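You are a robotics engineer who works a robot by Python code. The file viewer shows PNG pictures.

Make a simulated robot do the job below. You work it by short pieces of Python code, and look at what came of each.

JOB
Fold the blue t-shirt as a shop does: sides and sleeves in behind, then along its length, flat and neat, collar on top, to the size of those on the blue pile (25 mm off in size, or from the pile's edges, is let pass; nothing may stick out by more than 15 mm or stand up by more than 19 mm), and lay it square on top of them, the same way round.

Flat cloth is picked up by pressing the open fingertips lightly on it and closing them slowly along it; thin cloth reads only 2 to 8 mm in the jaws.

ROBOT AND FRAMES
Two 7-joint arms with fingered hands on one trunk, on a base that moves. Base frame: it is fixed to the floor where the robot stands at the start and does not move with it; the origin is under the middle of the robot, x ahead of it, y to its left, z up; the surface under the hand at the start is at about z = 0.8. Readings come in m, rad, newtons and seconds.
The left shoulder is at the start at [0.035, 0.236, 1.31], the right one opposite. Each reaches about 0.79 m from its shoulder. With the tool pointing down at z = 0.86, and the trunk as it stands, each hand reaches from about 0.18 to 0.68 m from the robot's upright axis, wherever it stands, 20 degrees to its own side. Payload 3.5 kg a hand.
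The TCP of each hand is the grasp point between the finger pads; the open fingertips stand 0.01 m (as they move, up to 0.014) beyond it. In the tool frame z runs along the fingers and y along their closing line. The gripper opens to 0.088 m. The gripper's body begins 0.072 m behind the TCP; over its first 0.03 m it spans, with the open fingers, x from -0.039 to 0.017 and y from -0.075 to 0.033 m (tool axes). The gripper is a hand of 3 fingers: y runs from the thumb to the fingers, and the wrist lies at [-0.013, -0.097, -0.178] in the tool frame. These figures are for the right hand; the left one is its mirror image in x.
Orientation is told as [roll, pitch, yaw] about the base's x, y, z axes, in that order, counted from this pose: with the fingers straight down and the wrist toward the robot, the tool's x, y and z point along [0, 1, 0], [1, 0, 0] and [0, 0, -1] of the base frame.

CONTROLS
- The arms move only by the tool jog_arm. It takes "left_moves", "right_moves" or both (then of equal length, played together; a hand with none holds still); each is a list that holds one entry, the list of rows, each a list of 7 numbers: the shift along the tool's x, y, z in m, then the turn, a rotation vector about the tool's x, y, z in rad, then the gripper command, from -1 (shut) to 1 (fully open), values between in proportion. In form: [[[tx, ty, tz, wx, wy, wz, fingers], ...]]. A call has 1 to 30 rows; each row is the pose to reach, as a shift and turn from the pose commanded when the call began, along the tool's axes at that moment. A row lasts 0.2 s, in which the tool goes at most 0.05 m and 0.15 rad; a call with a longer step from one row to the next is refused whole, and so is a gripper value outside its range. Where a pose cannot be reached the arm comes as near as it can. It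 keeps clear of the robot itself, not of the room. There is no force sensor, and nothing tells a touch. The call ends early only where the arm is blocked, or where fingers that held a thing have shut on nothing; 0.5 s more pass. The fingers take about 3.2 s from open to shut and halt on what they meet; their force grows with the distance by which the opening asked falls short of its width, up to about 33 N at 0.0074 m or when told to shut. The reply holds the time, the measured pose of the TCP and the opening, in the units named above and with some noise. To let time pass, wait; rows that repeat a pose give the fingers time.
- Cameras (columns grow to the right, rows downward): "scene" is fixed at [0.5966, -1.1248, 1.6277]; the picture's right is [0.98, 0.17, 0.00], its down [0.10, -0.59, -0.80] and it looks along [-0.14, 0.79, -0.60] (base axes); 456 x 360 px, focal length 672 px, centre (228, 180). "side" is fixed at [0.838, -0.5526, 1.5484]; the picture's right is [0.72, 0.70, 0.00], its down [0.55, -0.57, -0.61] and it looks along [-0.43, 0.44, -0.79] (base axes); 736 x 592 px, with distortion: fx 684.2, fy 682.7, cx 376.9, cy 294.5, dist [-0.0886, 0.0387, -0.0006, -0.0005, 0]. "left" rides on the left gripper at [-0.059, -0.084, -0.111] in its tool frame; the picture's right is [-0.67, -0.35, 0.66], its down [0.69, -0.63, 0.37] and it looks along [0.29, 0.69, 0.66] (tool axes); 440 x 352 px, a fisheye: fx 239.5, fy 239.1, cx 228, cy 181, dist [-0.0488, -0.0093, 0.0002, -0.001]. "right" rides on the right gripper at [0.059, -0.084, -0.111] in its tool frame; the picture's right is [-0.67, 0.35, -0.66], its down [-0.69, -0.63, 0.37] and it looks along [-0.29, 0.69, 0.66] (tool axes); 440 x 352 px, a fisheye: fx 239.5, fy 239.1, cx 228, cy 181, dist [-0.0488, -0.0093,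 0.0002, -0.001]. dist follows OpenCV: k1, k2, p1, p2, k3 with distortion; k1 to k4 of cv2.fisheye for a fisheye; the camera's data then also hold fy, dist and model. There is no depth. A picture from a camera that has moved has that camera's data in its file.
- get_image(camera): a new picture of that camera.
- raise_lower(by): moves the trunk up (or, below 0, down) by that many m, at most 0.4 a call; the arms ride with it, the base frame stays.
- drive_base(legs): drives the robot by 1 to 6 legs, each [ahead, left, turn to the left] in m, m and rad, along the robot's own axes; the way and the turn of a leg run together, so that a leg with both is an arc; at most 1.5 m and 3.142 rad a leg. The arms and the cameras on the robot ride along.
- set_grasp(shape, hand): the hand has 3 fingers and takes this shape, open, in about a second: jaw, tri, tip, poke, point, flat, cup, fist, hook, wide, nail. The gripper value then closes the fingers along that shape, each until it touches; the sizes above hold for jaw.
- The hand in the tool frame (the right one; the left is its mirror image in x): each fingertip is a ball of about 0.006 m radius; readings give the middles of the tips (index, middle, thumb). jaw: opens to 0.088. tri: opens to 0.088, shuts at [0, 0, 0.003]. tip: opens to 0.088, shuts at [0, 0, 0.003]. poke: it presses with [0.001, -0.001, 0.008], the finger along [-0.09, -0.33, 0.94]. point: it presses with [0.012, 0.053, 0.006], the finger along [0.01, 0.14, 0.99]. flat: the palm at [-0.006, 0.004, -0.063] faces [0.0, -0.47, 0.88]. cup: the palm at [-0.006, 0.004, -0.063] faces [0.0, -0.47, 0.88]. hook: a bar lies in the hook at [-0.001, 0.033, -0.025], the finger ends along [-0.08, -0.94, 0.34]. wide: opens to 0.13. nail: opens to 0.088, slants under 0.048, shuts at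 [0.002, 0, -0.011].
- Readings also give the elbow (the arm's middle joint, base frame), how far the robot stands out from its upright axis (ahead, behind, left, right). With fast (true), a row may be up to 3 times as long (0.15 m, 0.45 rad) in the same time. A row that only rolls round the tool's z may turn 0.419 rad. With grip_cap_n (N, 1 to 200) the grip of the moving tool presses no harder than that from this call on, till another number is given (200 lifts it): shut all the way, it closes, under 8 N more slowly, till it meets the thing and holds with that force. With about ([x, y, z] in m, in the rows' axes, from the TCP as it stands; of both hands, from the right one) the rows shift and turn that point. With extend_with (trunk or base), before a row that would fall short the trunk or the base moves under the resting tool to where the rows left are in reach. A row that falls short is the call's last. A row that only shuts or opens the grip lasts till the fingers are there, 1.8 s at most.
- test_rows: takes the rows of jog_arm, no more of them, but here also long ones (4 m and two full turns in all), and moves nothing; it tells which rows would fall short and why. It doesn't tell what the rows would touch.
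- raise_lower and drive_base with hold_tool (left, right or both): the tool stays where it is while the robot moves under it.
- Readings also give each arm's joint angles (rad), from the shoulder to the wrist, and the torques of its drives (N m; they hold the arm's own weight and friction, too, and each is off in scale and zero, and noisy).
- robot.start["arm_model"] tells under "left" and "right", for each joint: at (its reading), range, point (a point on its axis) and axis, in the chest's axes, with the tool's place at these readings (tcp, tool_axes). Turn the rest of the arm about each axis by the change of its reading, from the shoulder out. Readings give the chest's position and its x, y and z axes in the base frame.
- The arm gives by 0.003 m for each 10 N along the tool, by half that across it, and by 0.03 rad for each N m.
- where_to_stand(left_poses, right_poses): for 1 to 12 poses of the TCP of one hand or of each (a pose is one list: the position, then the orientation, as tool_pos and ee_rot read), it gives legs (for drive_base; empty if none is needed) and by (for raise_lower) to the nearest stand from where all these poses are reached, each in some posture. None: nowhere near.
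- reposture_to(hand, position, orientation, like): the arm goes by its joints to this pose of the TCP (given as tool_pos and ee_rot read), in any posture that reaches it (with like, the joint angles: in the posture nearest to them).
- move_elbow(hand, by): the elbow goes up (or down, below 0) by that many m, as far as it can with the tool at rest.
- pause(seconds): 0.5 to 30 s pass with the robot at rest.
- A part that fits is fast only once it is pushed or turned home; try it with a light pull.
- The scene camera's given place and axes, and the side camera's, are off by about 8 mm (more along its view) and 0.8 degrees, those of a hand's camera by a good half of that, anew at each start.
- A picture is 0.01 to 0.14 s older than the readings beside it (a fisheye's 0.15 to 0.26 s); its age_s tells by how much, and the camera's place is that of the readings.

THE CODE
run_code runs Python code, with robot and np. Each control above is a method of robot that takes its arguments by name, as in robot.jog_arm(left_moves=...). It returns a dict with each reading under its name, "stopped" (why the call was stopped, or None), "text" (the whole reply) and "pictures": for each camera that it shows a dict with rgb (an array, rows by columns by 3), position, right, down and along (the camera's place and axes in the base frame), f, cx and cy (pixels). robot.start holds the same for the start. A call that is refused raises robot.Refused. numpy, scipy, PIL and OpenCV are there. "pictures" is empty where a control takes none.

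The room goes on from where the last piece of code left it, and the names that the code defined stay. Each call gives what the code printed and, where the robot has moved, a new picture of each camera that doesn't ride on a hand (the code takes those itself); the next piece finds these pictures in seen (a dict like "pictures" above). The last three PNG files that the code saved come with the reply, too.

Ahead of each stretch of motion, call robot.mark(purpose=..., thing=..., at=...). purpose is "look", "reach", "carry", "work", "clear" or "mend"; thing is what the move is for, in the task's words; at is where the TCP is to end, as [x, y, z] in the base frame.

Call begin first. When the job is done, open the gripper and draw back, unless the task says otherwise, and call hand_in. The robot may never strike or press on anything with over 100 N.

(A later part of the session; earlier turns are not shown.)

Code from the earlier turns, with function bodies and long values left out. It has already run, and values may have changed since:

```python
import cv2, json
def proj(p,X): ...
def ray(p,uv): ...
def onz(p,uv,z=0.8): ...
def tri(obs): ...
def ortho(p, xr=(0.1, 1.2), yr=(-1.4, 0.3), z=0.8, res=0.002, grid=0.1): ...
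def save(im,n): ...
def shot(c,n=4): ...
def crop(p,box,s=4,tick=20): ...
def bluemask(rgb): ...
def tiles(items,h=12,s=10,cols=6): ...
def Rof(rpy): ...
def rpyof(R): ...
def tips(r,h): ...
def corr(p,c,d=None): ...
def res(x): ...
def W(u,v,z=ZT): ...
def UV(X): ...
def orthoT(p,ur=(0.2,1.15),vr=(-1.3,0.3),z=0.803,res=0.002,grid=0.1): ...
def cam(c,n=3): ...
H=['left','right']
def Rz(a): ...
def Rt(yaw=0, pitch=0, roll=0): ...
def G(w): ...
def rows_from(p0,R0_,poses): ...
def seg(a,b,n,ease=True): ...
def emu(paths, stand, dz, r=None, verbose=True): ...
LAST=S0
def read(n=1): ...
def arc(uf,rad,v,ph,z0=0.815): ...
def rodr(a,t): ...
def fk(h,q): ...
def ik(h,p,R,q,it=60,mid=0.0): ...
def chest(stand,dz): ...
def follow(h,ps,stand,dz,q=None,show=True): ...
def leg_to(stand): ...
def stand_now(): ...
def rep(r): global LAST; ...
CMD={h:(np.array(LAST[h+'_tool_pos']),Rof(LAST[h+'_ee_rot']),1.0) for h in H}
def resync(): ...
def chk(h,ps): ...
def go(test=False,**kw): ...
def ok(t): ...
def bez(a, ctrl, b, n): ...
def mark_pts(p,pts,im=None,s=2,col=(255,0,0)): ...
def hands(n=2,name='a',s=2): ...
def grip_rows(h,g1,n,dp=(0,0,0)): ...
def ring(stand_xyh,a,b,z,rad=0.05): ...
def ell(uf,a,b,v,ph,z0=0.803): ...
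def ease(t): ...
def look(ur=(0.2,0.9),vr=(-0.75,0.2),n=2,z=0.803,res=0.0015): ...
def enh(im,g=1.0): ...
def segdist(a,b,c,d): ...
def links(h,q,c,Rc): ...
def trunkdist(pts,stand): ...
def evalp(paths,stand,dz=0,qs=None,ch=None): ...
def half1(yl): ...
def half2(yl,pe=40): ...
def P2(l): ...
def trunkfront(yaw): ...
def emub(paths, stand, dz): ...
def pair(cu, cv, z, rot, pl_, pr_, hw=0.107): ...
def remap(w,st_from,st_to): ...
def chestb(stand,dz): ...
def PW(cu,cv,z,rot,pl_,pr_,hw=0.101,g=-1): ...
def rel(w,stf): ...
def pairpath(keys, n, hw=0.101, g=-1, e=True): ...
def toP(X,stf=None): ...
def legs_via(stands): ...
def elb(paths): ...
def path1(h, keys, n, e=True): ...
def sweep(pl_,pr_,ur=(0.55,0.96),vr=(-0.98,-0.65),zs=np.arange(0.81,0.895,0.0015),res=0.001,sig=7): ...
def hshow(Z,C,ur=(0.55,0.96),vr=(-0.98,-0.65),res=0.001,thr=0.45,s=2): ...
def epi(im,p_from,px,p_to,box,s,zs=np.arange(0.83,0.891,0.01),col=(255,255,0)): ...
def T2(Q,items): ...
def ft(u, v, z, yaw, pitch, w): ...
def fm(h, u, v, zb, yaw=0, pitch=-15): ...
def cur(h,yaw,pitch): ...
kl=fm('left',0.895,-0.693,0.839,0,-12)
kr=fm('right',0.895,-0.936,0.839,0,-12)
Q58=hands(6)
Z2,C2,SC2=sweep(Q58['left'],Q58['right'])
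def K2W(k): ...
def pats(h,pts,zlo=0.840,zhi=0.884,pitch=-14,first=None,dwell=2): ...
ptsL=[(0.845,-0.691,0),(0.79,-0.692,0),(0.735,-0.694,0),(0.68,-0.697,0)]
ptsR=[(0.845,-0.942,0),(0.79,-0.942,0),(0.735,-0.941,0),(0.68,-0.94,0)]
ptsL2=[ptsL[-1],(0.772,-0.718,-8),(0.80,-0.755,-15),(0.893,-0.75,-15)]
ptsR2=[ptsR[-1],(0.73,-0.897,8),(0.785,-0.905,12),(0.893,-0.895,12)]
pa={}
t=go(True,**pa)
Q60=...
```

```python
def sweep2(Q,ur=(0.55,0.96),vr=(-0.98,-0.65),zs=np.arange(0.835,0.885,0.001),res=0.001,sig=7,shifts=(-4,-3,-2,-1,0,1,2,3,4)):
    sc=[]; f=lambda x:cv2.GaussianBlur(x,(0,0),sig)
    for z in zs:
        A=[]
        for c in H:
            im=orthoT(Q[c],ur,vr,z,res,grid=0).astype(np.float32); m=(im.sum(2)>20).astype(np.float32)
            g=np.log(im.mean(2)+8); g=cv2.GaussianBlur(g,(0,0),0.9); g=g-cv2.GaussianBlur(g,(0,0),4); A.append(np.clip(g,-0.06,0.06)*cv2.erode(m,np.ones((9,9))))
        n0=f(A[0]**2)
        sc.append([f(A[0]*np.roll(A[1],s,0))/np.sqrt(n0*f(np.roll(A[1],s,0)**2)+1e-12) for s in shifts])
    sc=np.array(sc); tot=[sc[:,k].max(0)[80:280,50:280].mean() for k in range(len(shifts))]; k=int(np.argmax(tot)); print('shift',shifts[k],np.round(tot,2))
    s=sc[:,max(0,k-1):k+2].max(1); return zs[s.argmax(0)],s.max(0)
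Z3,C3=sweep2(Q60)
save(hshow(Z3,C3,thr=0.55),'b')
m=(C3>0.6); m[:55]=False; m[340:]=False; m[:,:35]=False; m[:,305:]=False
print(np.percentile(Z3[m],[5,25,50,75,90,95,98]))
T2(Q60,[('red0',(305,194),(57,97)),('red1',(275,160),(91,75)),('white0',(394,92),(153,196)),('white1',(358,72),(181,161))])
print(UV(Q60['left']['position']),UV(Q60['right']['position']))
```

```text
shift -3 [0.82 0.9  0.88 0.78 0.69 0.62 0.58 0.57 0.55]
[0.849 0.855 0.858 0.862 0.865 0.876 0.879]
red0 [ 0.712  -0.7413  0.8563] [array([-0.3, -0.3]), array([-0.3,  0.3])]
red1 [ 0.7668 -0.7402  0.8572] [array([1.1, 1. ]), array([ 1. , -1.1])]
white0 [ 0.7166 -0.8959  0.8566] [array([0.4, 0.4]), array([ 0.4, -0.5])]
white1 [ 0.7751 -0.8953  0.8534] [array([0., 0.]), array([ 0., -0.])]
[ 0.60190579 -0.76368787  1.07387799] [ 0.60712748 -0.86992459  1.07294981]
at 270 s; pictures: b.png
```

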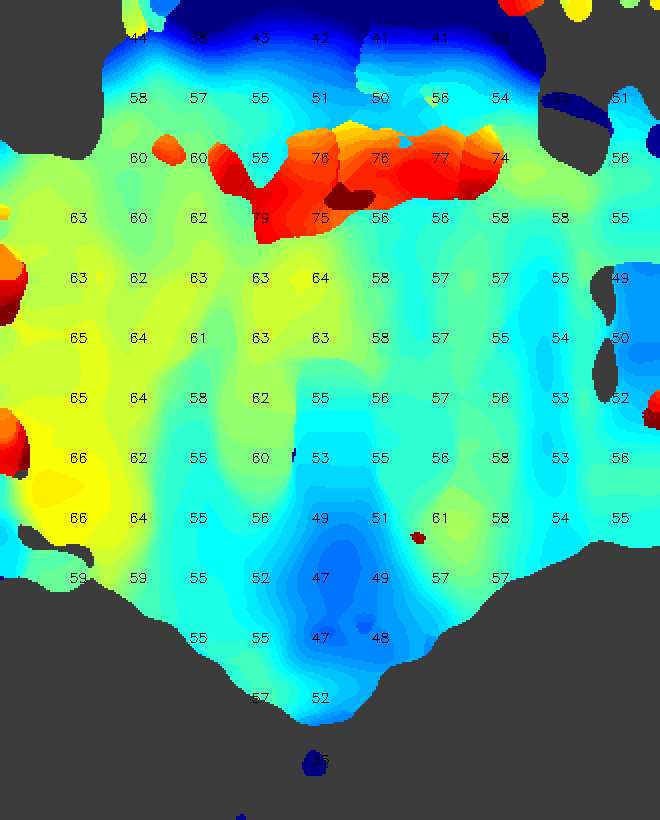

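```python
h='left'; pts=[(0.818,-0.797,-18),(0.825,-0.686,0),(0.768,-0.686,0),(0.712,-0.688,0)]
out=path1(h,[cur(h,0,4),fm(h,0.815,-0.793,0.886,-17,-14)],6,False)
dn=lambda u,v,yaw:[K2W(fm(h,u,v,0.864,yaw,-14)),K2W(fm(h,u,v,0.847,yaw,-14))]+[K2W(fm(h,u,v,0.838,yaw,-14))]*3
out+=dn(*pts[0])
for i in range(1,len(pts)):
    (pu,pv,py),(u,v,yaw)=pts[i-1],pts[i]; n=4 if i==1 else 2
    out.append(K2W(fm(h,pu,pv,0.86,py,-14)))
    for t_ in np.linspace(0.15,0.85,n): out.append(K2W(fm(h,pu+t_*(u-pu),pv+t_*(v-pv),0.88,py+t_*(yaw-py),-14)))
    out+=dn(u,v,yaw)
print(len(out))
A_=out[:29]; B_=out[29:]
print(evalp({'left':out,'right':[CMD['right']]*len(out)},stand_now(),ch=(np.array(LAST['chest position']),np.array(LAST['chest axes']).T))[1:])
t=go(True,left=A_)
if ok(t):
    robot.mark(purpose="work",thing="left side fold of the t-shirt, patted flat",at=[float(x) for x in out[-1][0]])
    r=go(left=A_)
    if not r['stopped']: r=go(left=B_)
    if not r['stopped']:
        robot.mark(purpose="clear",thing="t-shirt on the pile",at=[float(x) for x in W(0.64,-0.69,0.975)])
        r=go(left=path1(h,[fm(h,0.712,-0.688,0.838,0,-14),fm(h,0.713,-0.688,0.895,0,-12),(0.64,-0.69,0.975,0,4,0.088)],11))
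    Q61=hands(6)
    Z4,C4=sweep2(Q61)
    save(np.hstack([hshow(Z4,C4,thr=0.55)]+[cv2.resize(enh(orthoT(Q61[c],(0.55,0.96),(-0.98,-0.65),0.855,0.001)),None,fx=2,fy=2) for c in H]),'b')
```

```text
37
(0, 0, np.float64(0.104), np.float64(0.233), np.float64(0.36))
{'left': (np.float64(0.0399), 0.073)} every row is in reach
t 276.2 stopped None stand [ 0.0812 -0.8233 -0.4838] chest [-0.0279, -0.8333, 1.0672] out [0.7, 0.25, 0.47, 0.42]
  left uvz [ 0.686  -0.696   0.8102] rpy [ -0.3 -15.   -0.1] w 0.0 q [ 1.34  0.96 -1.26  1.92  0.82 -1.46  1.92] elb [ 0.43 -0.42  1.01]
  right uvz [ 0.6796 -0.9297  0.9549] rpy [-0.1  4.4 -0.1] w 0.0 q [ 1.55  0.8  -0.87  1.69  1.66 -2.01  1.73] elb [ 0.46 -1.18  1.05]
   left meas-cmd mm [ 0.4 -0.5  2.6] rot 0.019 tips [[0.7588, -0.7058, 0.8524], [0.7699, -0.6868, 0.8503], [0.7214, -0.7292, 0.8614]]
   right meas-cmd mm [-0.4  0.3 -0.1] rot 0.008 tips [[0.7616, -0.9191, 0.9684], [0.7693, -0.9385, 0.965], [0.7309, -0.8955, 0.9901]]
t 278.3 stopped None stand [ 0.0811 -0.8233 -0.4838] chest [-0.0281, -0.8331, 1.067] out [0.7, 0.25, 0.48, 0.42]
  left uvz [ 0.6293 -0.6977  0.8104] rpy [ -0.2 -15.1  -0.1] w 0.0 q [ 1.31  1.01 -1.3   2.14  0.84 -1.65  2.1 ] elb [ 0.42 -0.41  1.01]
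  right uvz [ 0.6795 -0.9295  0.955 ] rpy [-0.1  4.4 -0.1] w 0.0 q [ 1.55  0.8  -0.87  1.69  1.66 -2.01  1.73] elb [ 0.46 -1.18  1.05]
   left meas-cmd mm [-0.2 -0.2  2.8] rot 0.02 tips [[0.7021, -0.7074, 0.8527], [0.7131, -0.6884, 0.8507], [0.6647, -0.7309, 0.8616]]
   right meas-cmd mm [-0.5  0.5 -0. ] rot 0.008 tips [[0.7614, -0.9189, 0.9685], [0.7692, -0.9383, 0.9651], [0.7308, -0.8953, 0.9902]]
t 281.0 stopped None stand [ 0.0812 -0.8233 -0.4838] chest [-0.0273, -0.8332, 1.0681] out [0.7, 0.25, 0.47, 0.42]
  left uvz [ 0.6397 -0.6891  0.9751] rpy [-0.1  3.8 -0.3] w 0.0 q [ 1.72  1.11 -1.12  1.93  1.78 -1.79  1.79] elb [ 0.43 -0.42  1.12]
  right uvz [ 0.6801 -0.9295  0.9547] rpy [-0.1  4.4 -0.1] w 0.0 q [ 1.54  0.8  -0.87  1.69  1.65 -2.    1.73] elb [ 0.46 -1.18  1.05]
   left meas-cmd mm [-0.3  0.9  0.1] rot 0.006 tips [[0.7184, -0.698, 0.987], [0.7269, -0.6808, 0.9829], [0.6897, -0.7225, 1.012]]
   right meas-cmd mm [ 0.1  0.5 -0.3] rot 0.008 tips [[0.7621, -0.9189, 0.9682], [0.7698, -0.9383, 0.9648], [0.7314, -0.8953, 0.9899]]
shift -2 [0.77 0.86 0.9  0.85 0.77 0.7  0.65 0.61 0.59]
at 281 s; pictures: scene, side, a.png, b.png
```

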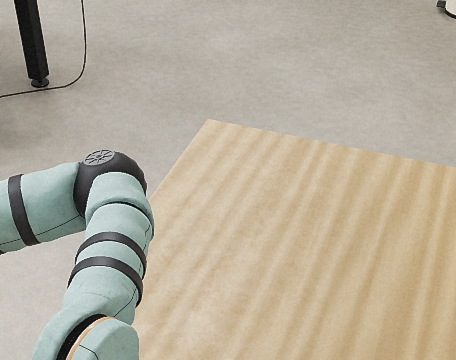

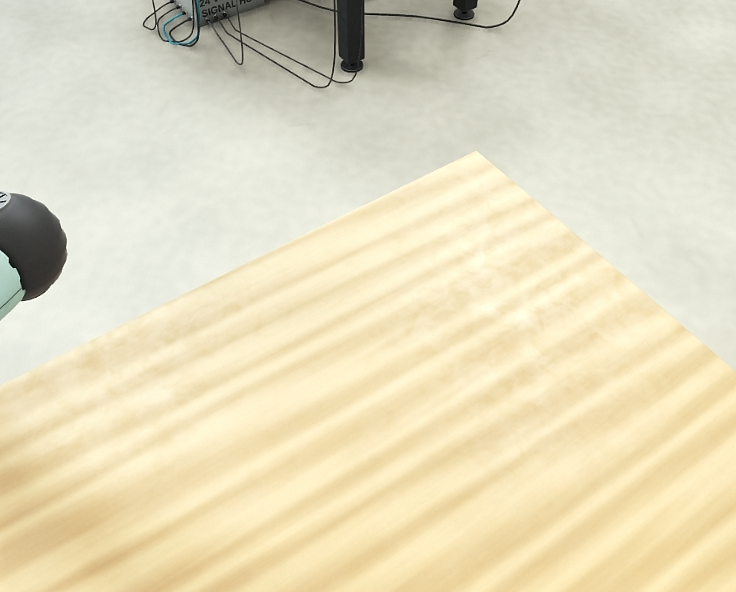

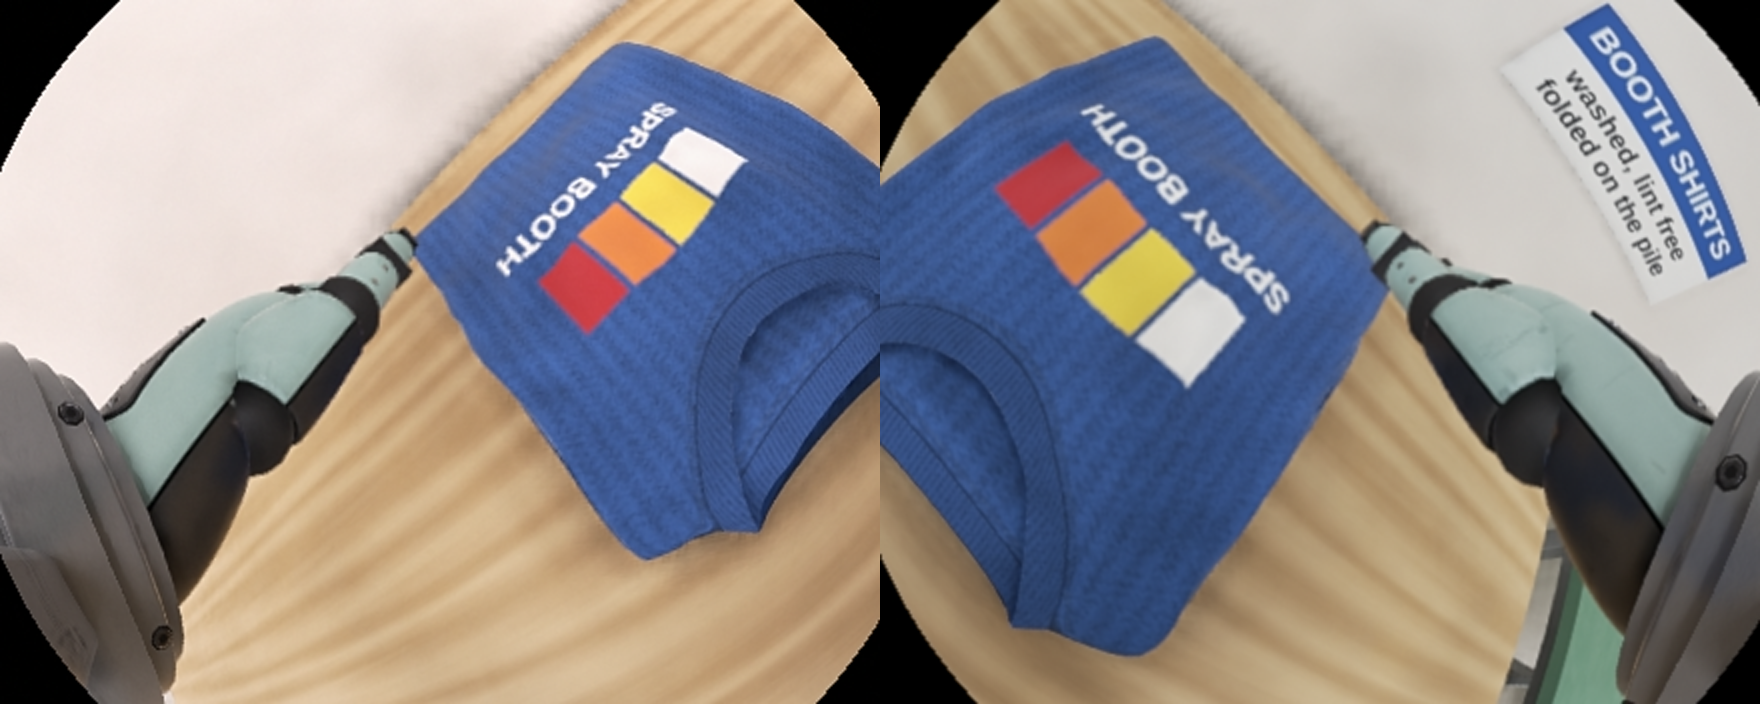

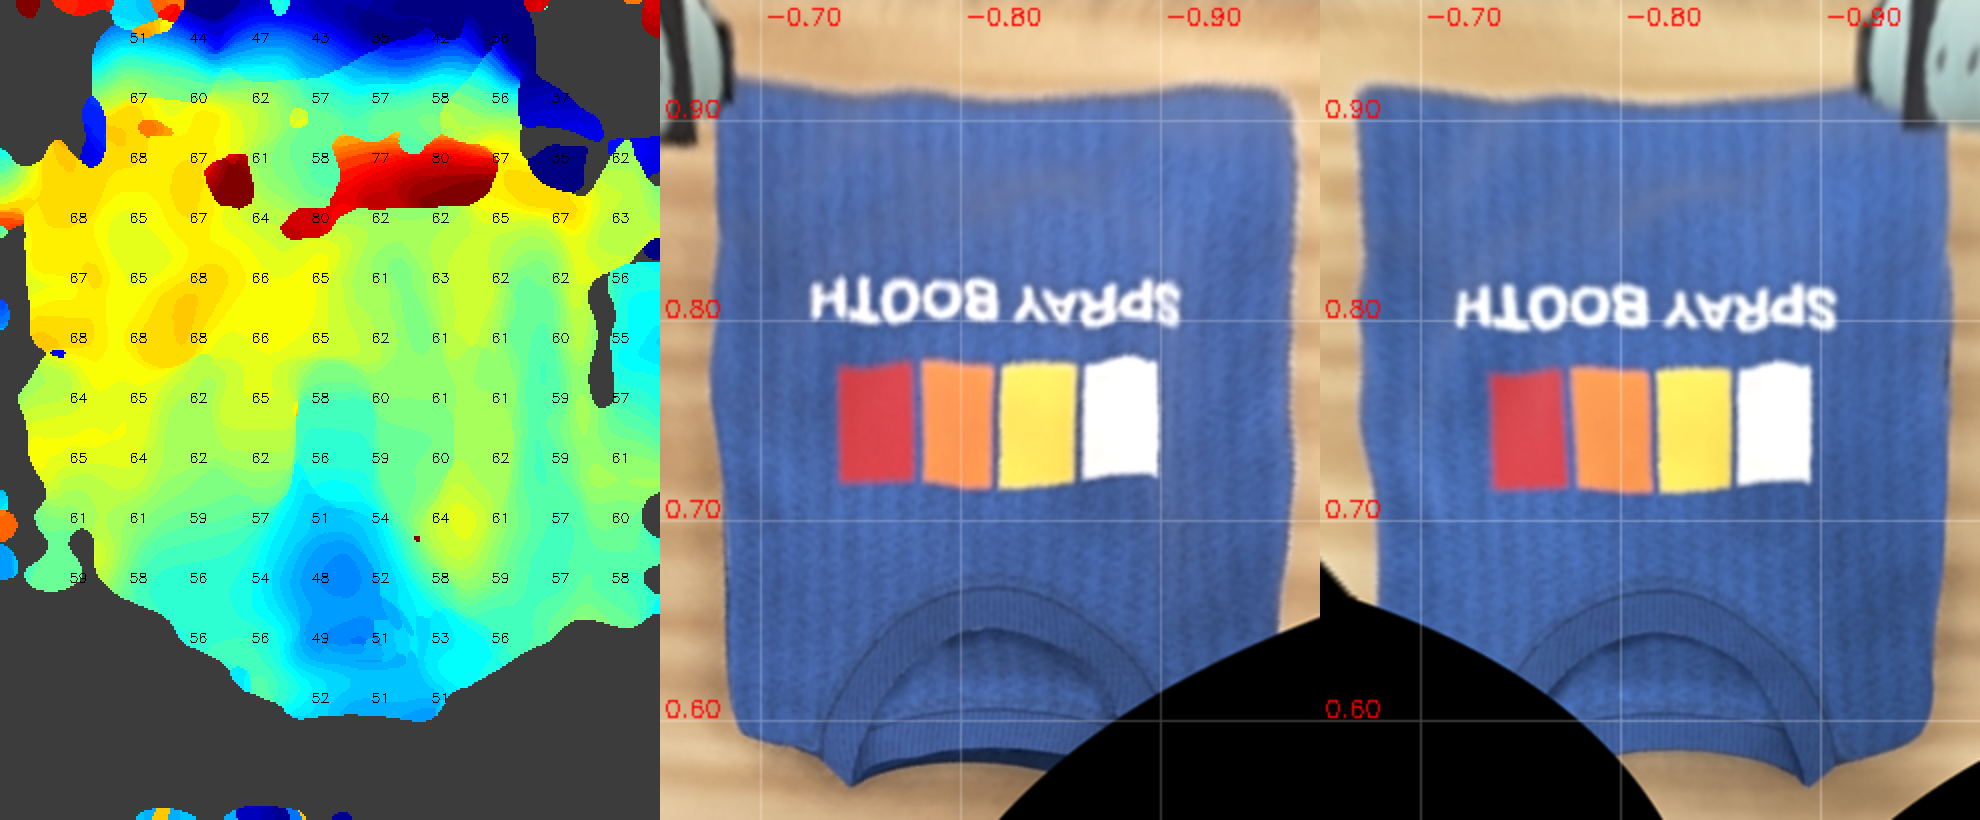

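```python
def tablez(Q,ur,vr):
    best=[]
    for z in np.arange(0.78,0.825,0.001):
        A=[]
        for c in H:
            im=orthoT(Q[c],ur,vr,z,0.001,grid=0).astype(np.float32); g=np.log(im.mean(2)+8); A.append(cv2.GaussianBlur(g,(0,0),1.5)-cv2.GaussianBlur(g,(0,0),10))
        best.append((max(np.corrcoef(A[0][8:-8].ravel(),np.roll(A[1],s,0)[8:-8].ravel())[0,1] for s in range(-5,6)),z))
    return max(best)
Q62=hands(8)
import time as _t; _t.sleep(1.0)
Q63=hands(8)
for nm,Q in (('60',Q60),('61',Q61),('62',Q62),('63',Q63)):
    Z_,C_=sweep2(Q)
    g=lambda u,v:np.median(Z_[int((0.96-u)*1000)-8:int((0.96-u)*1000)+8,int((-0.65-v)*1000)-8:int((-0.65-v)*1000)+8])
    print(nm,[round(float(g(u,v)),3) for u,v in [(0.85,-0.69),(0.79,-0.69),(0.72,-0.69),(0.80,-0.745),(0.81,-0.80),(0.80,-0.90),(0.73,-0.90),(0.85,-0.93),(0.67,-0.81)]])
d=np.abs(Q63['right']['rgb'].astype(int)-Q60['right']['rgb'].astype(int)).sum(2); d2=np.abs(Q63['right']['rgb'].astype(int)-Q61['right']['rgb'].astype(int)).sum(2)
save(np.hstack([np.clip(x*2,0,255).astype(np.uint8) for x in (d,d2)]).repeat(2,0).repeat(2,1),'b')
```

```text
shift -3 [0.82 0.9  0.88 0.78 0.69 0.62 0.58 0.57 0.55]
60 [0.863, 0.865, 0.866, 0.863, 0.864, 0.856, 0.858, 0.858, 0.847]
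shift -2 [0.77 0.86 0.9  0.85 0.77 0.7  0.65 0.61 0.59]
61 [0.868, 0.868, 0.863, 0.869, 0.866, 0.862, 0.862, 0.867, 0.849]
shift -2 [0.77 0.86 0.9  0.86 0.77 0.7  0.65 0.61 0.59]
62 [0.868, 0.868, 0.863, 0.869, 0.866, 0.862, 0.862, 0.867, 0.849]
shift -2 [0.77 0.86 0.9  0.85 0.77 0.7  0.65 0.61 0.59]
63 [0.868, 0.868, 0.863, 0.869, 0.866, 0.862, 0.862, 0.867, 0.849]
at 281 s; pictures: a.png, b.png
```

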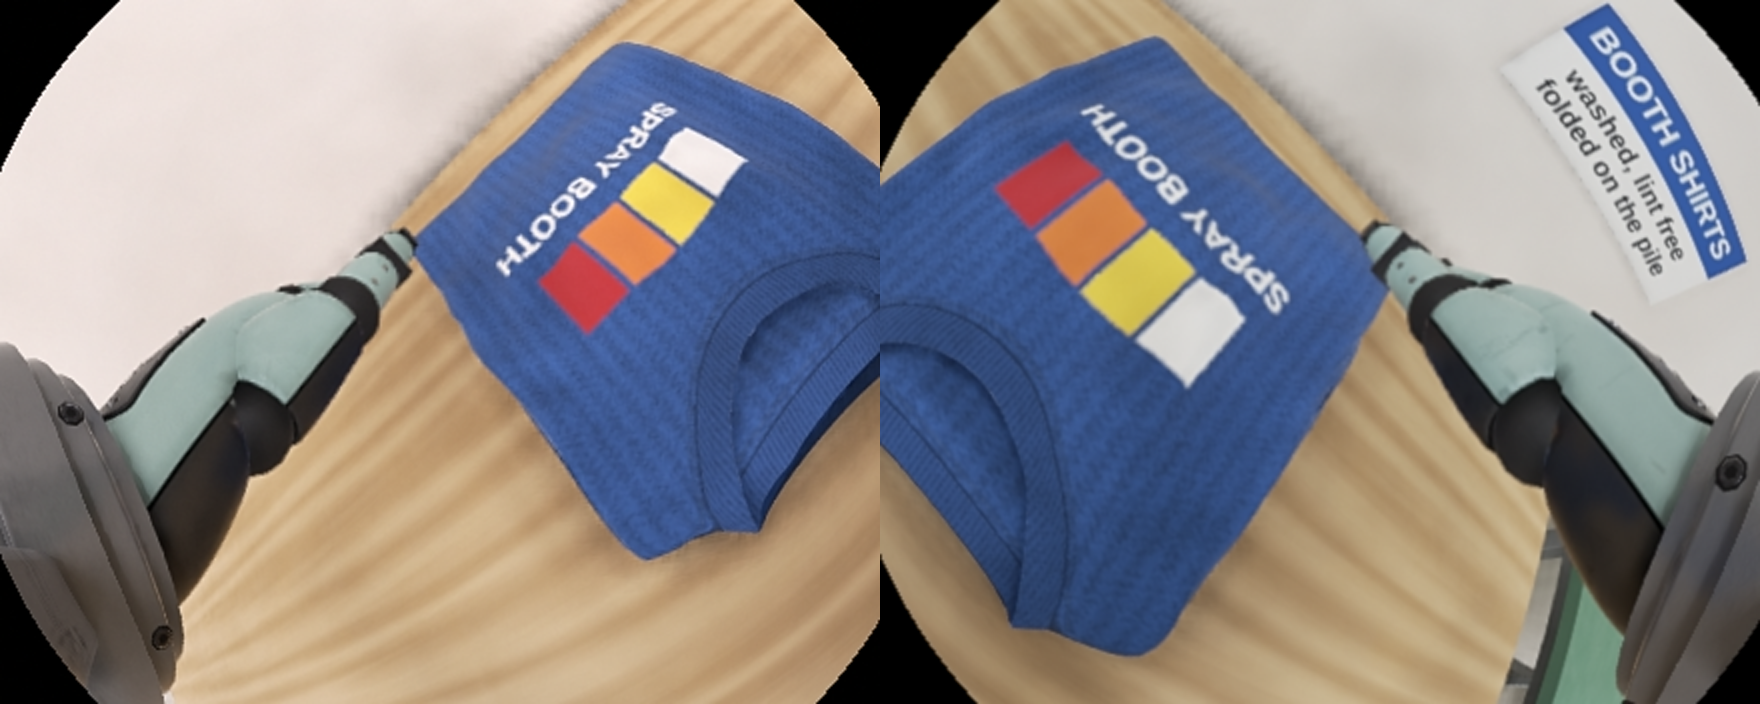

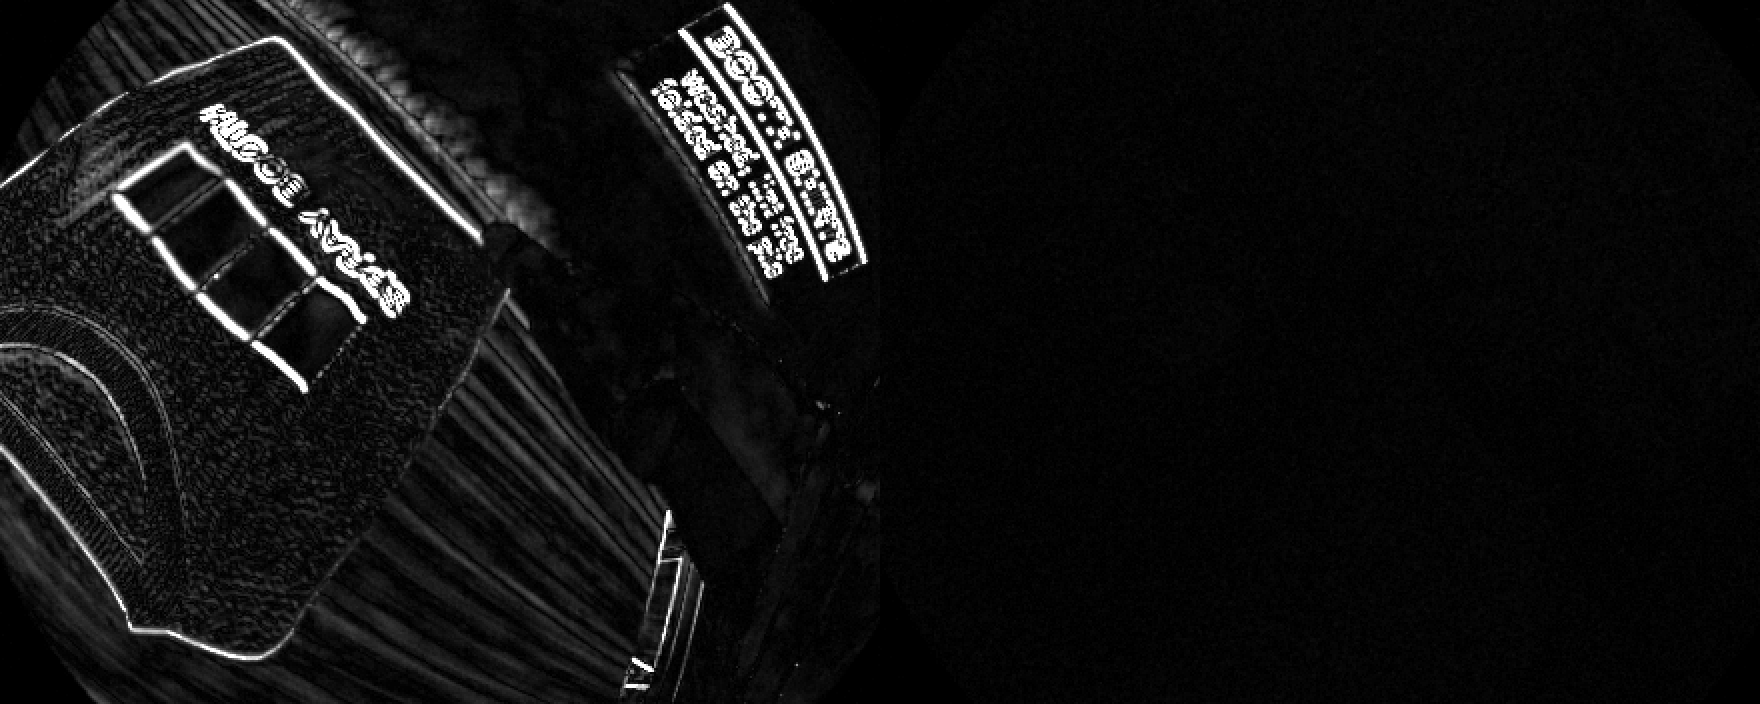

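```python
r=robot.pause(seconds=2.0); rep(r)
Q64=hands(8)
Z5,C5=sweep2(Q64)
g=lambda u,v:np.median(Z5[int((0.96-u)*1000)-8:int((0.96-u)*1000)+8,int((-0.65-v)*1000)-8:int((-0.65-v)*1000)+8])
print([round(float(g(u,v)),3) for u,v in [(0.85,-0.69),(0.79,-0.69),(0.72,-0.69),(0.80,-0.745),(0.81,-0.80),(0.80,-0.90),(0.73,-0.90),(0.85,-0.93),(0.67,-0.81)]])
save(np.hstack([hshow(Z5,C5,thr=0.55)]+[cv2.resize(enh(orthoT(Q64[c],(0.55,0.96),(-0.98,-0.65),0.855,0.001)),None,fx=2,fy=2) for c in H]),'b')
print(tablez(Q64,(0.95,1.03),(-0.88,-0.75)),tablez(Q64,(0.80,0.90),(-0.64,-0.58)),tablez(Q64,(0.80,0.90),(-1.06,-1.0)))
```

```text
t 283.0 stopped None stand [ 0.0812 -0.8233 -0.4838] chest [-0.0273, -0.8332, 1.0681] out [0.7, 0.25, 0.47, 0.42]
  left uvz [ 0.6398 -0.6896  0.975 ] rpy [-0.   3.7 -0.3] w 0.0 q [ 1.72  1.11 -1.12  1.94  1.78 -1.79  1.79] elb [ 0.43 -0.42  1.12]
  right uvz [ 0.6801 -0.9296  0.9547] rpy [-0.1  4.4 -0.1] w 0.0 q [ 1.54  0.8  -0.87  1.69  1.65 -2.    1.73] elb [ 0.46 -1.18  1.05]
shift -1 [0.67 0.74 0.82 0.88 0.88 0.81 0.74 0.68 0.63]
[0.869, 0.869, 0.864, 0.869, 0.866, 0.86, 0.862, 0.867, 0.849]
(np.float64(0.8204552398668302), np.float64(0.8170000000000001)) (np.float64(0.9371933590758343), np.float64(0.8240000000000001)) (np.float64(0.9756813177816358), np.float64(0.8220000000000001))
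at 283 s; pictures: scene, side, a.png, b.png
```

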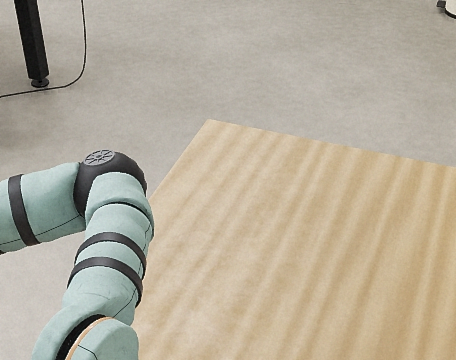

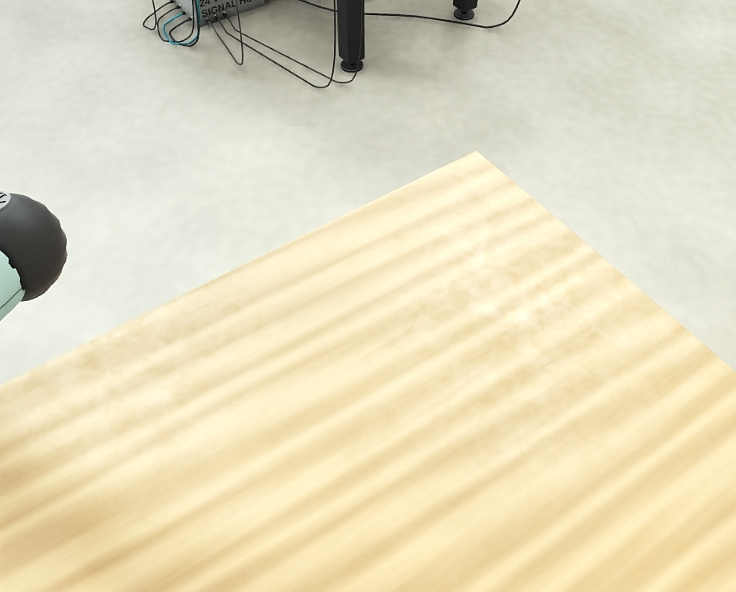

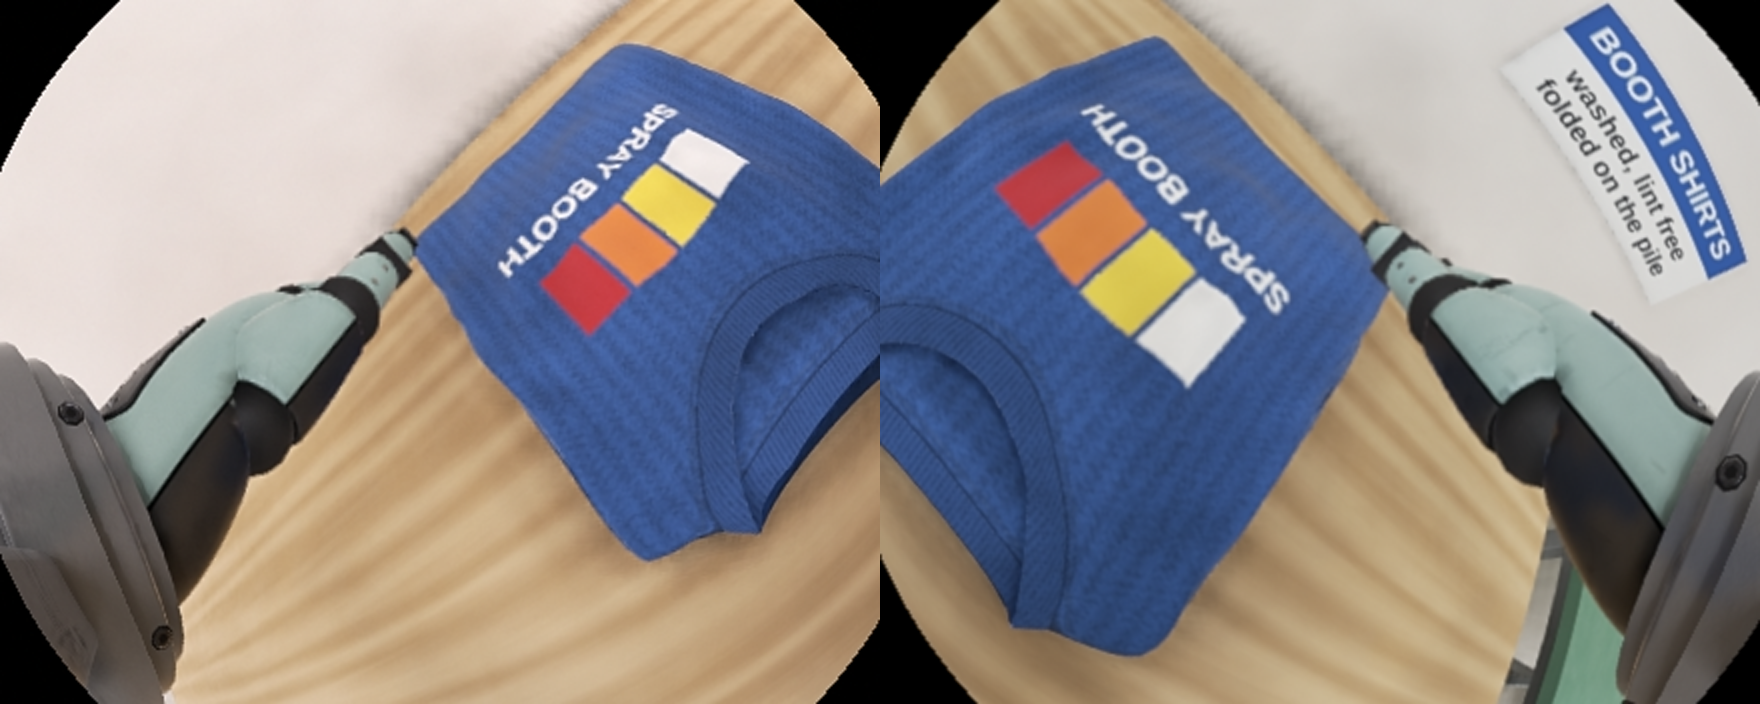

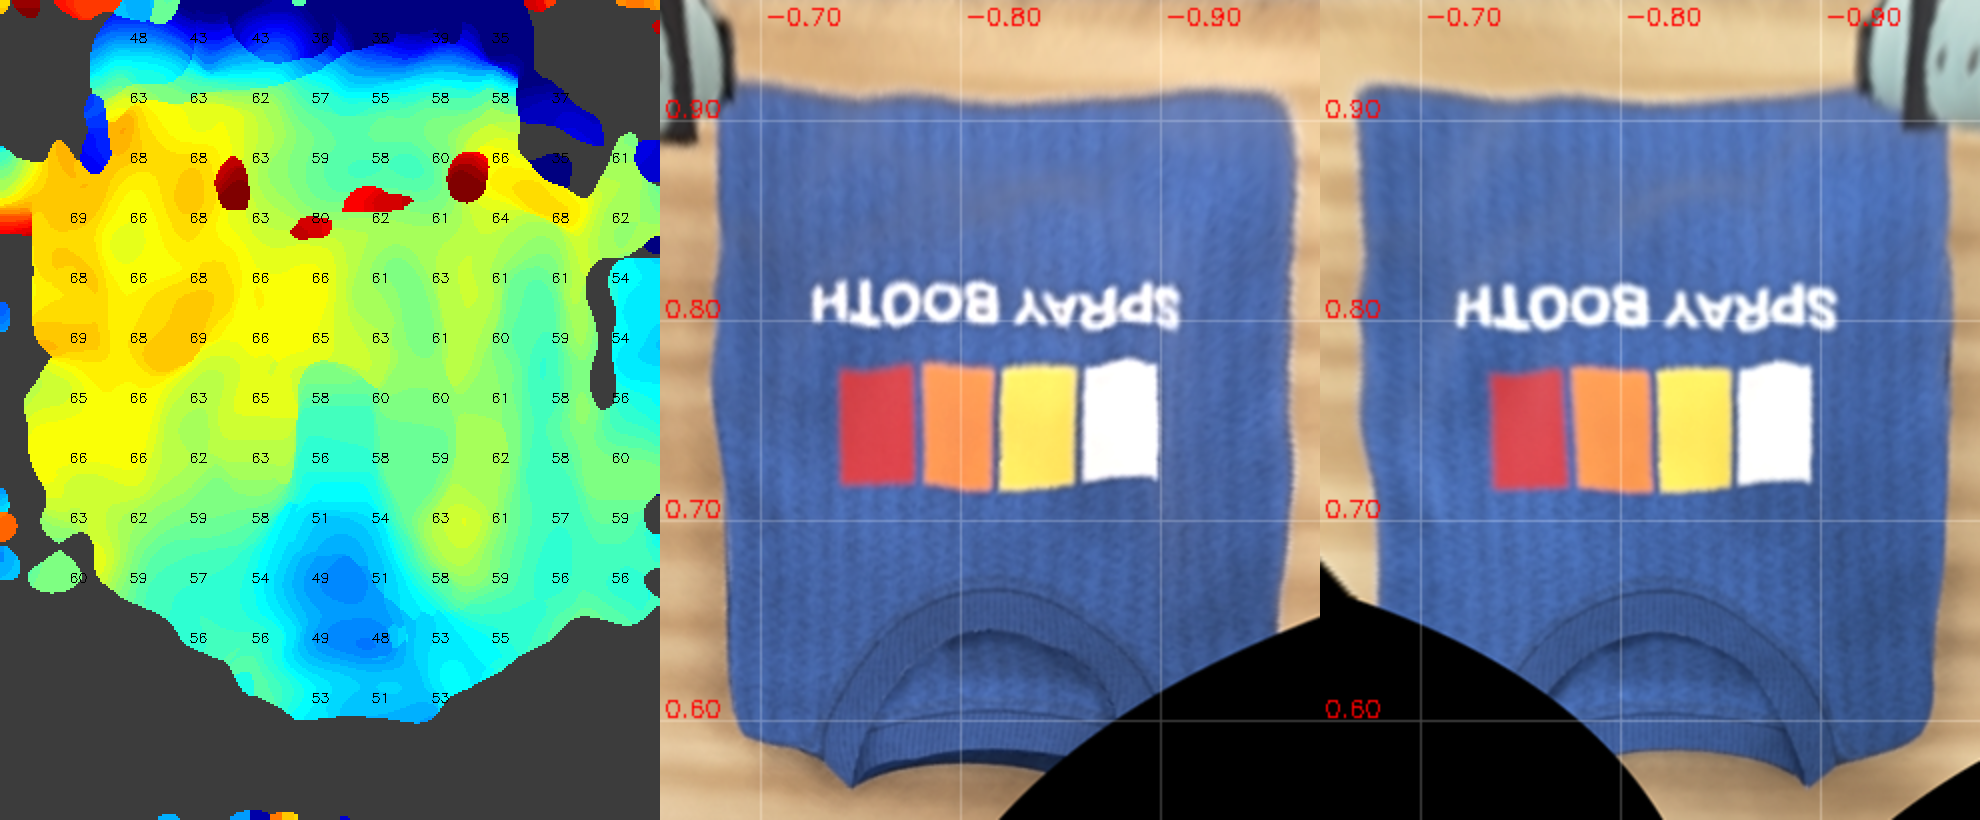

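```python
robot.mark(purpose="clear",thing="folded t-shirt on the pile",at=[float(x) for x in W(0.45,-0.64,1.04)])
for h in H: r=robot.set_grasp(shape='jaw',hand=h)
r=robot.raise_lower(by=0.13); rep(r); resync()
for h in H: CMD[h]=(CMD[h][0],CMD[h][1],1.0)
pa={'left':seg(CMD['left'],(W(0.47,-0.64,1.05),Rt(-10,-5),1.0),12),'right':seg(CMD['right'],(W(0.47,-0.99,1.05),Rt(10,-5),1.0),12)}
t=go(True,**pa); elb(pa)
if ok(t):
    r=go(**pa); r=robot.pause(seconds=0.5); rep(r)
Q65=hands(8)
Z6,C6=sweep2(Q65)
save(np.hstack([hshow(Z6,C6,thr=0.55)]+[cv2.resize(enh(orthoT(Q65[c],(0.55,0.96),(-0.98,-0.65),0.855,0.001)),None,fx=2,fy=2) for c in H]),'b')
```

```text
t 287.1 stopped None stand [ 0.0811 -0.8233 -0.4838] chest [-0.0748, -0.8237, 1.2057] out [0.67, 0.25, 0.46, 0.4]
  left uvz [ 0.6406 -0.6896  1.1038] rpy [-0.1  4.1 -0.3] w 0.0806 q [ 1.61  0.99 -1.23  1.71  1.7  -1.62  1.61] elb [ 0.39 -0.44  1.27]
  right uvz [ 0.6809 -0.9296  1.0833] rpy [-0.2  4.  -0.1] w 0.0803 q [ 1.49  0.73 -1.04  1.45  1.57 -1.73  1.52] elb [ 0.42 -1.16  1.22]
{'left': (np.float64(0.0192), 0.024), 'right': (np.float64(0.023), 0.024)} left hand would fall short: row 12 (row 12: joint 4 at its end (1 is at the shoulder); short by 0.007 m and 0.017 rad; another posture of the arm reaches the last pose; with extend_with the robot looks for a place from which the rows are in reach)
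left err 12 elbow z [1.268 1.267 1.266 1.265 1.264 1.263 1.262 1.261 1.26  1.259 0.991 0.987] end [ 0.3  -0.46  0.99] q4 1.75 2.47 q [ 0.58  0.51 -0.14  2.47  1.81 -2.83  1.85]
right err 4 elbow z [1.216 1.215 1.214 1.213 1.212 1.211 1.211 1.212 1.212 1.213 1.214 0.988] end [ 0.3  -1.18  0.99] q4 1.52 2.48 q [ 0.61  0.49 -0.22  2.48  1.76 -2.82  1.88]
shift -2 [0.79 0.88 0.92 0.9  0.81 0.73 0.65 0.58 0.54]
at 294 s; pictures: scene, side, a.png, b.png
```

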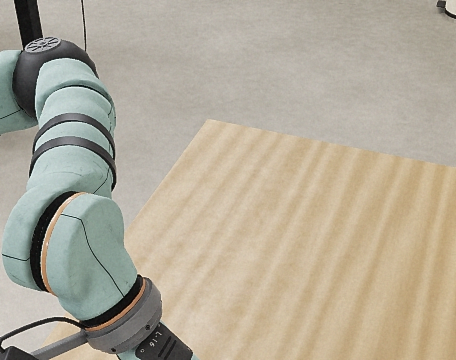

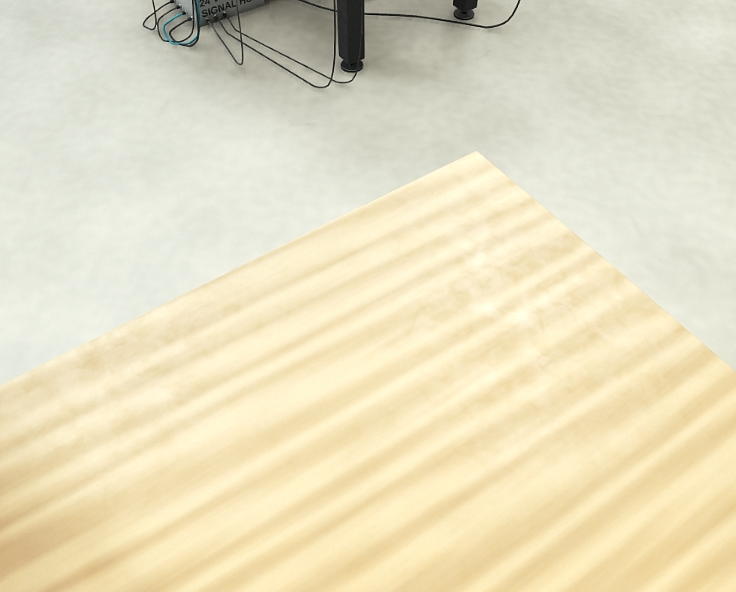

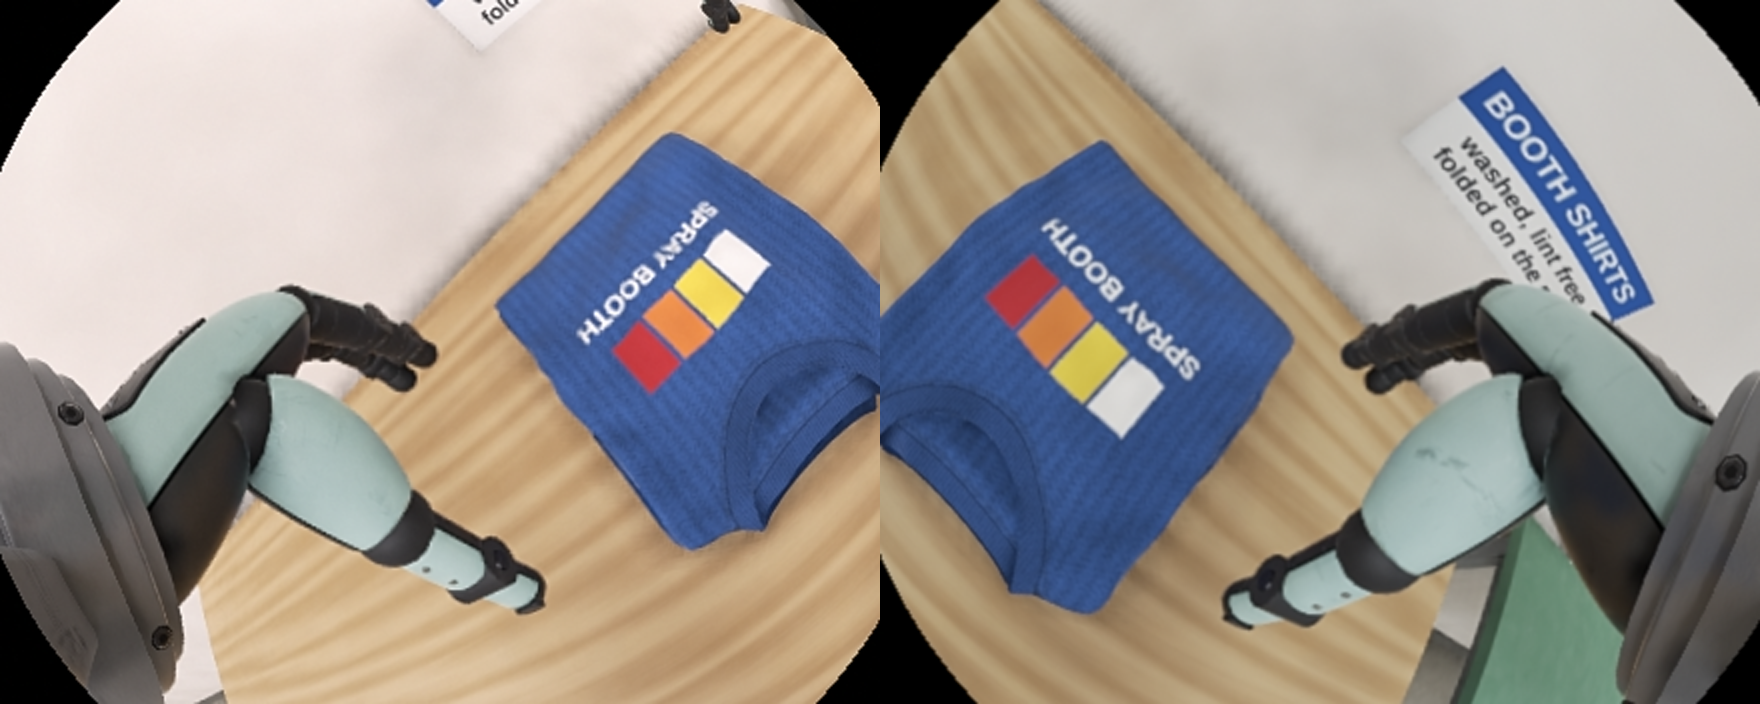

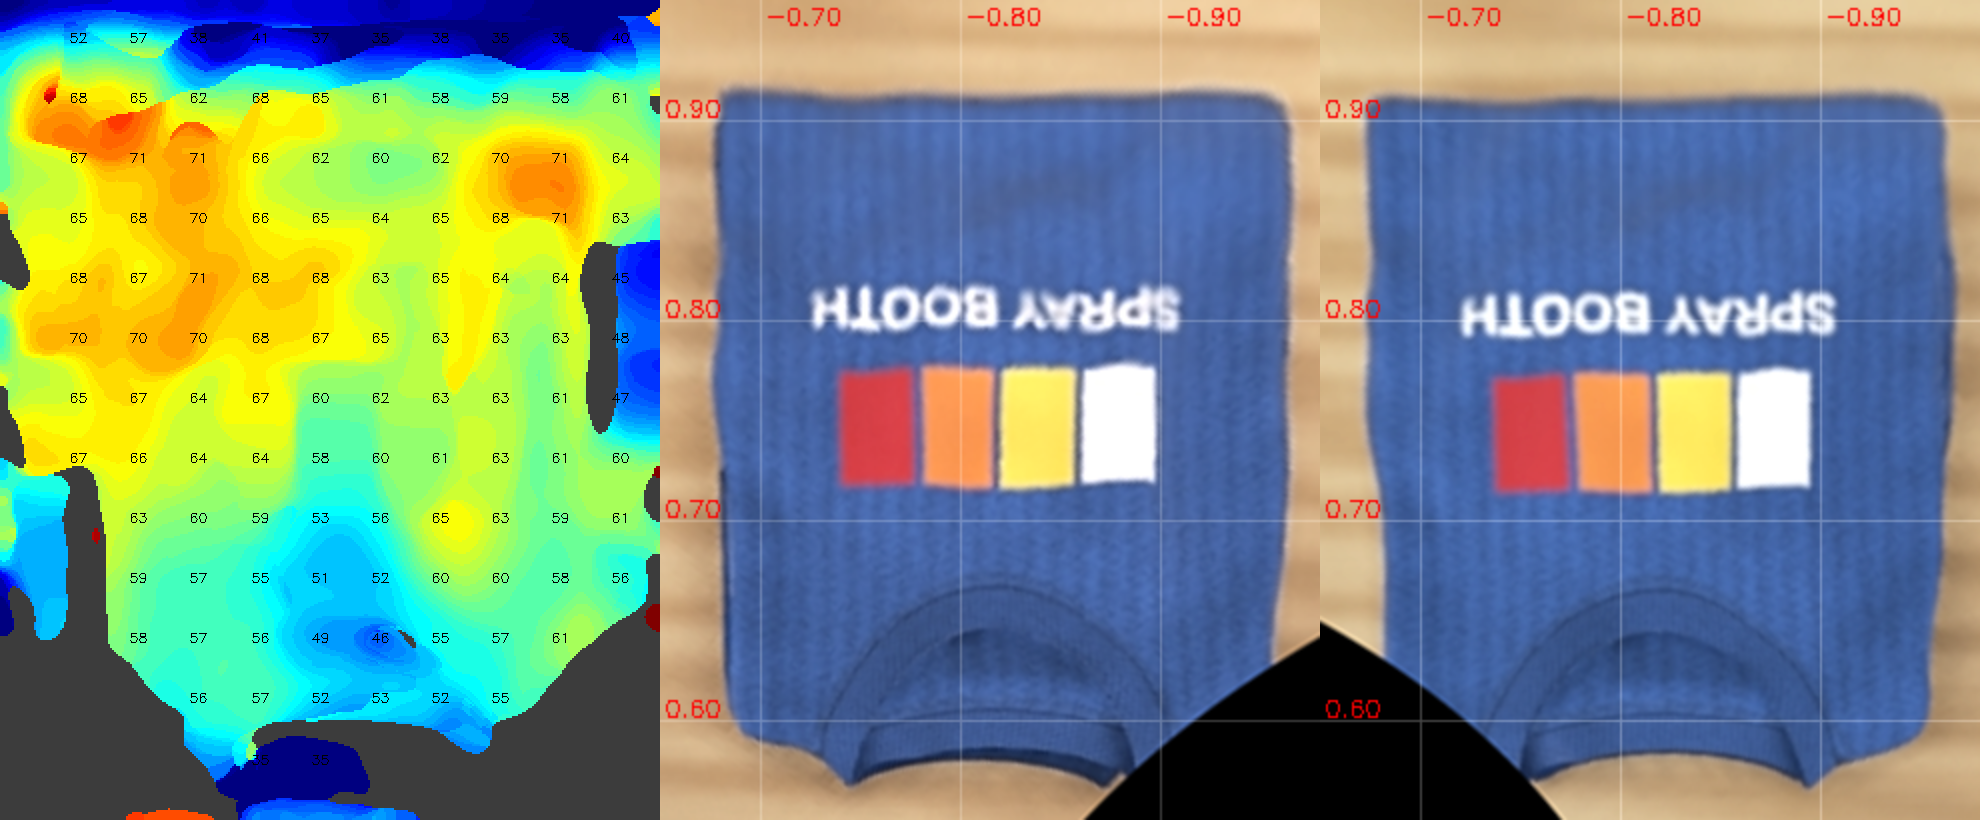

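```python
robot.mark(purpose="clear",thing="folded t-shirt on the pile",at=[float(x) for x in W(0.50,-0.58,1.0)])
pa={'left':seg(CMD['left'],(W(0.50,-0.58,1.0),Rt(-12,0),1.0),11),'right':seg(CMD['right'],(W(0.50,-1.05,1.0),Rt(12,0),1.0),11)}
t=go(True,**pa)
if ok(t):
    r=go(**pa); r=robot.pause(seconds=0.5); rep(r)
Q66=hands(8)
Z7,C7=sweep2(Q66)
save(np.hstack([hshow(Z7,C7,thr=0.5)]+[cv2.resize(enh(orthoT(Q66[c],(0.55,0.96),(-0.98,-0.65),0.855,0.001)),None,fx=2,fy=2) for c in H]),'b')
```

```text
{'left': (np.float64(0.0234), 0.025), 'right': (np.float64(0.0264), 0.025)} every row is in reach
t 298.0 stopped None stand [ 0.0812 -0.8233 -0.4838] chest [-0.0764, -0.8235, 1.2056] out [0.49, 0.25, 0.58, 0.57]
  left uvz [ 0.4993 -0.581   1.0006] rpy [  0.1  -0.3 -11.7] w 0.0806 q [ 1.14  1.55 -1.19  2.38  1.23 -1.17  1.48] elb [ 0.26 -0.31  1.25]
  right uvz [ 0.4994 -1.05    1.0014] rpy [ 0.2  0.2 12.1] w 0.0803 q [ 0.95  1.4  -0.92  2.35  1.31 -1.37  1.46] elb [ 0.26 -1.33  1.2 ]
   left meas-cmd mm [-0.7 -1.   0.6] rot 0.008 tips [[0.5464, -0.5961, 0.9984], [0.5494, -0.5822, 0.998], [0.45, -0.5713, 0.9992]]
   right meas-cmd mm [-0.6  0.   1.4] rot 0.006 tips [[0.5459, -1.035, 0.9995], [0.5498, -1.0481, 0.9984], [0.4507, -1.0605, 1.0005]]
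t 298.8 stopped None stand [ 0.0812 -0.8233 -0.4838] chest [-0.0767, -0.8235, 1.2056] out [0.49, 0.25, 0.58, 0.57]
  left uvz [ 0.4991 -0.581   1.0008] rpy [  0.1  -0.3 -11.7] w 0.0806 q [ 1.14  1.55 -1.19  2.38  1.23 -1.17  1.48] elb [ 0.26 -0.31  1.25]
  right uvz [ 0.4992 -1.05    1.0016] rpy [ 0.2  0.2 12.1] w 0.0803 q [ 0.95  1.39 -0.92  2.35  1.31 -1.37  1.47] elb [ 0.26 -1.33  1.2 ]
shift -2 [0.69 0.73 0.75 0.74 0.72 0.69 0.66 0.62 0.6 ]
at 306 s; pictures: scene, side, a.png, b.png
```

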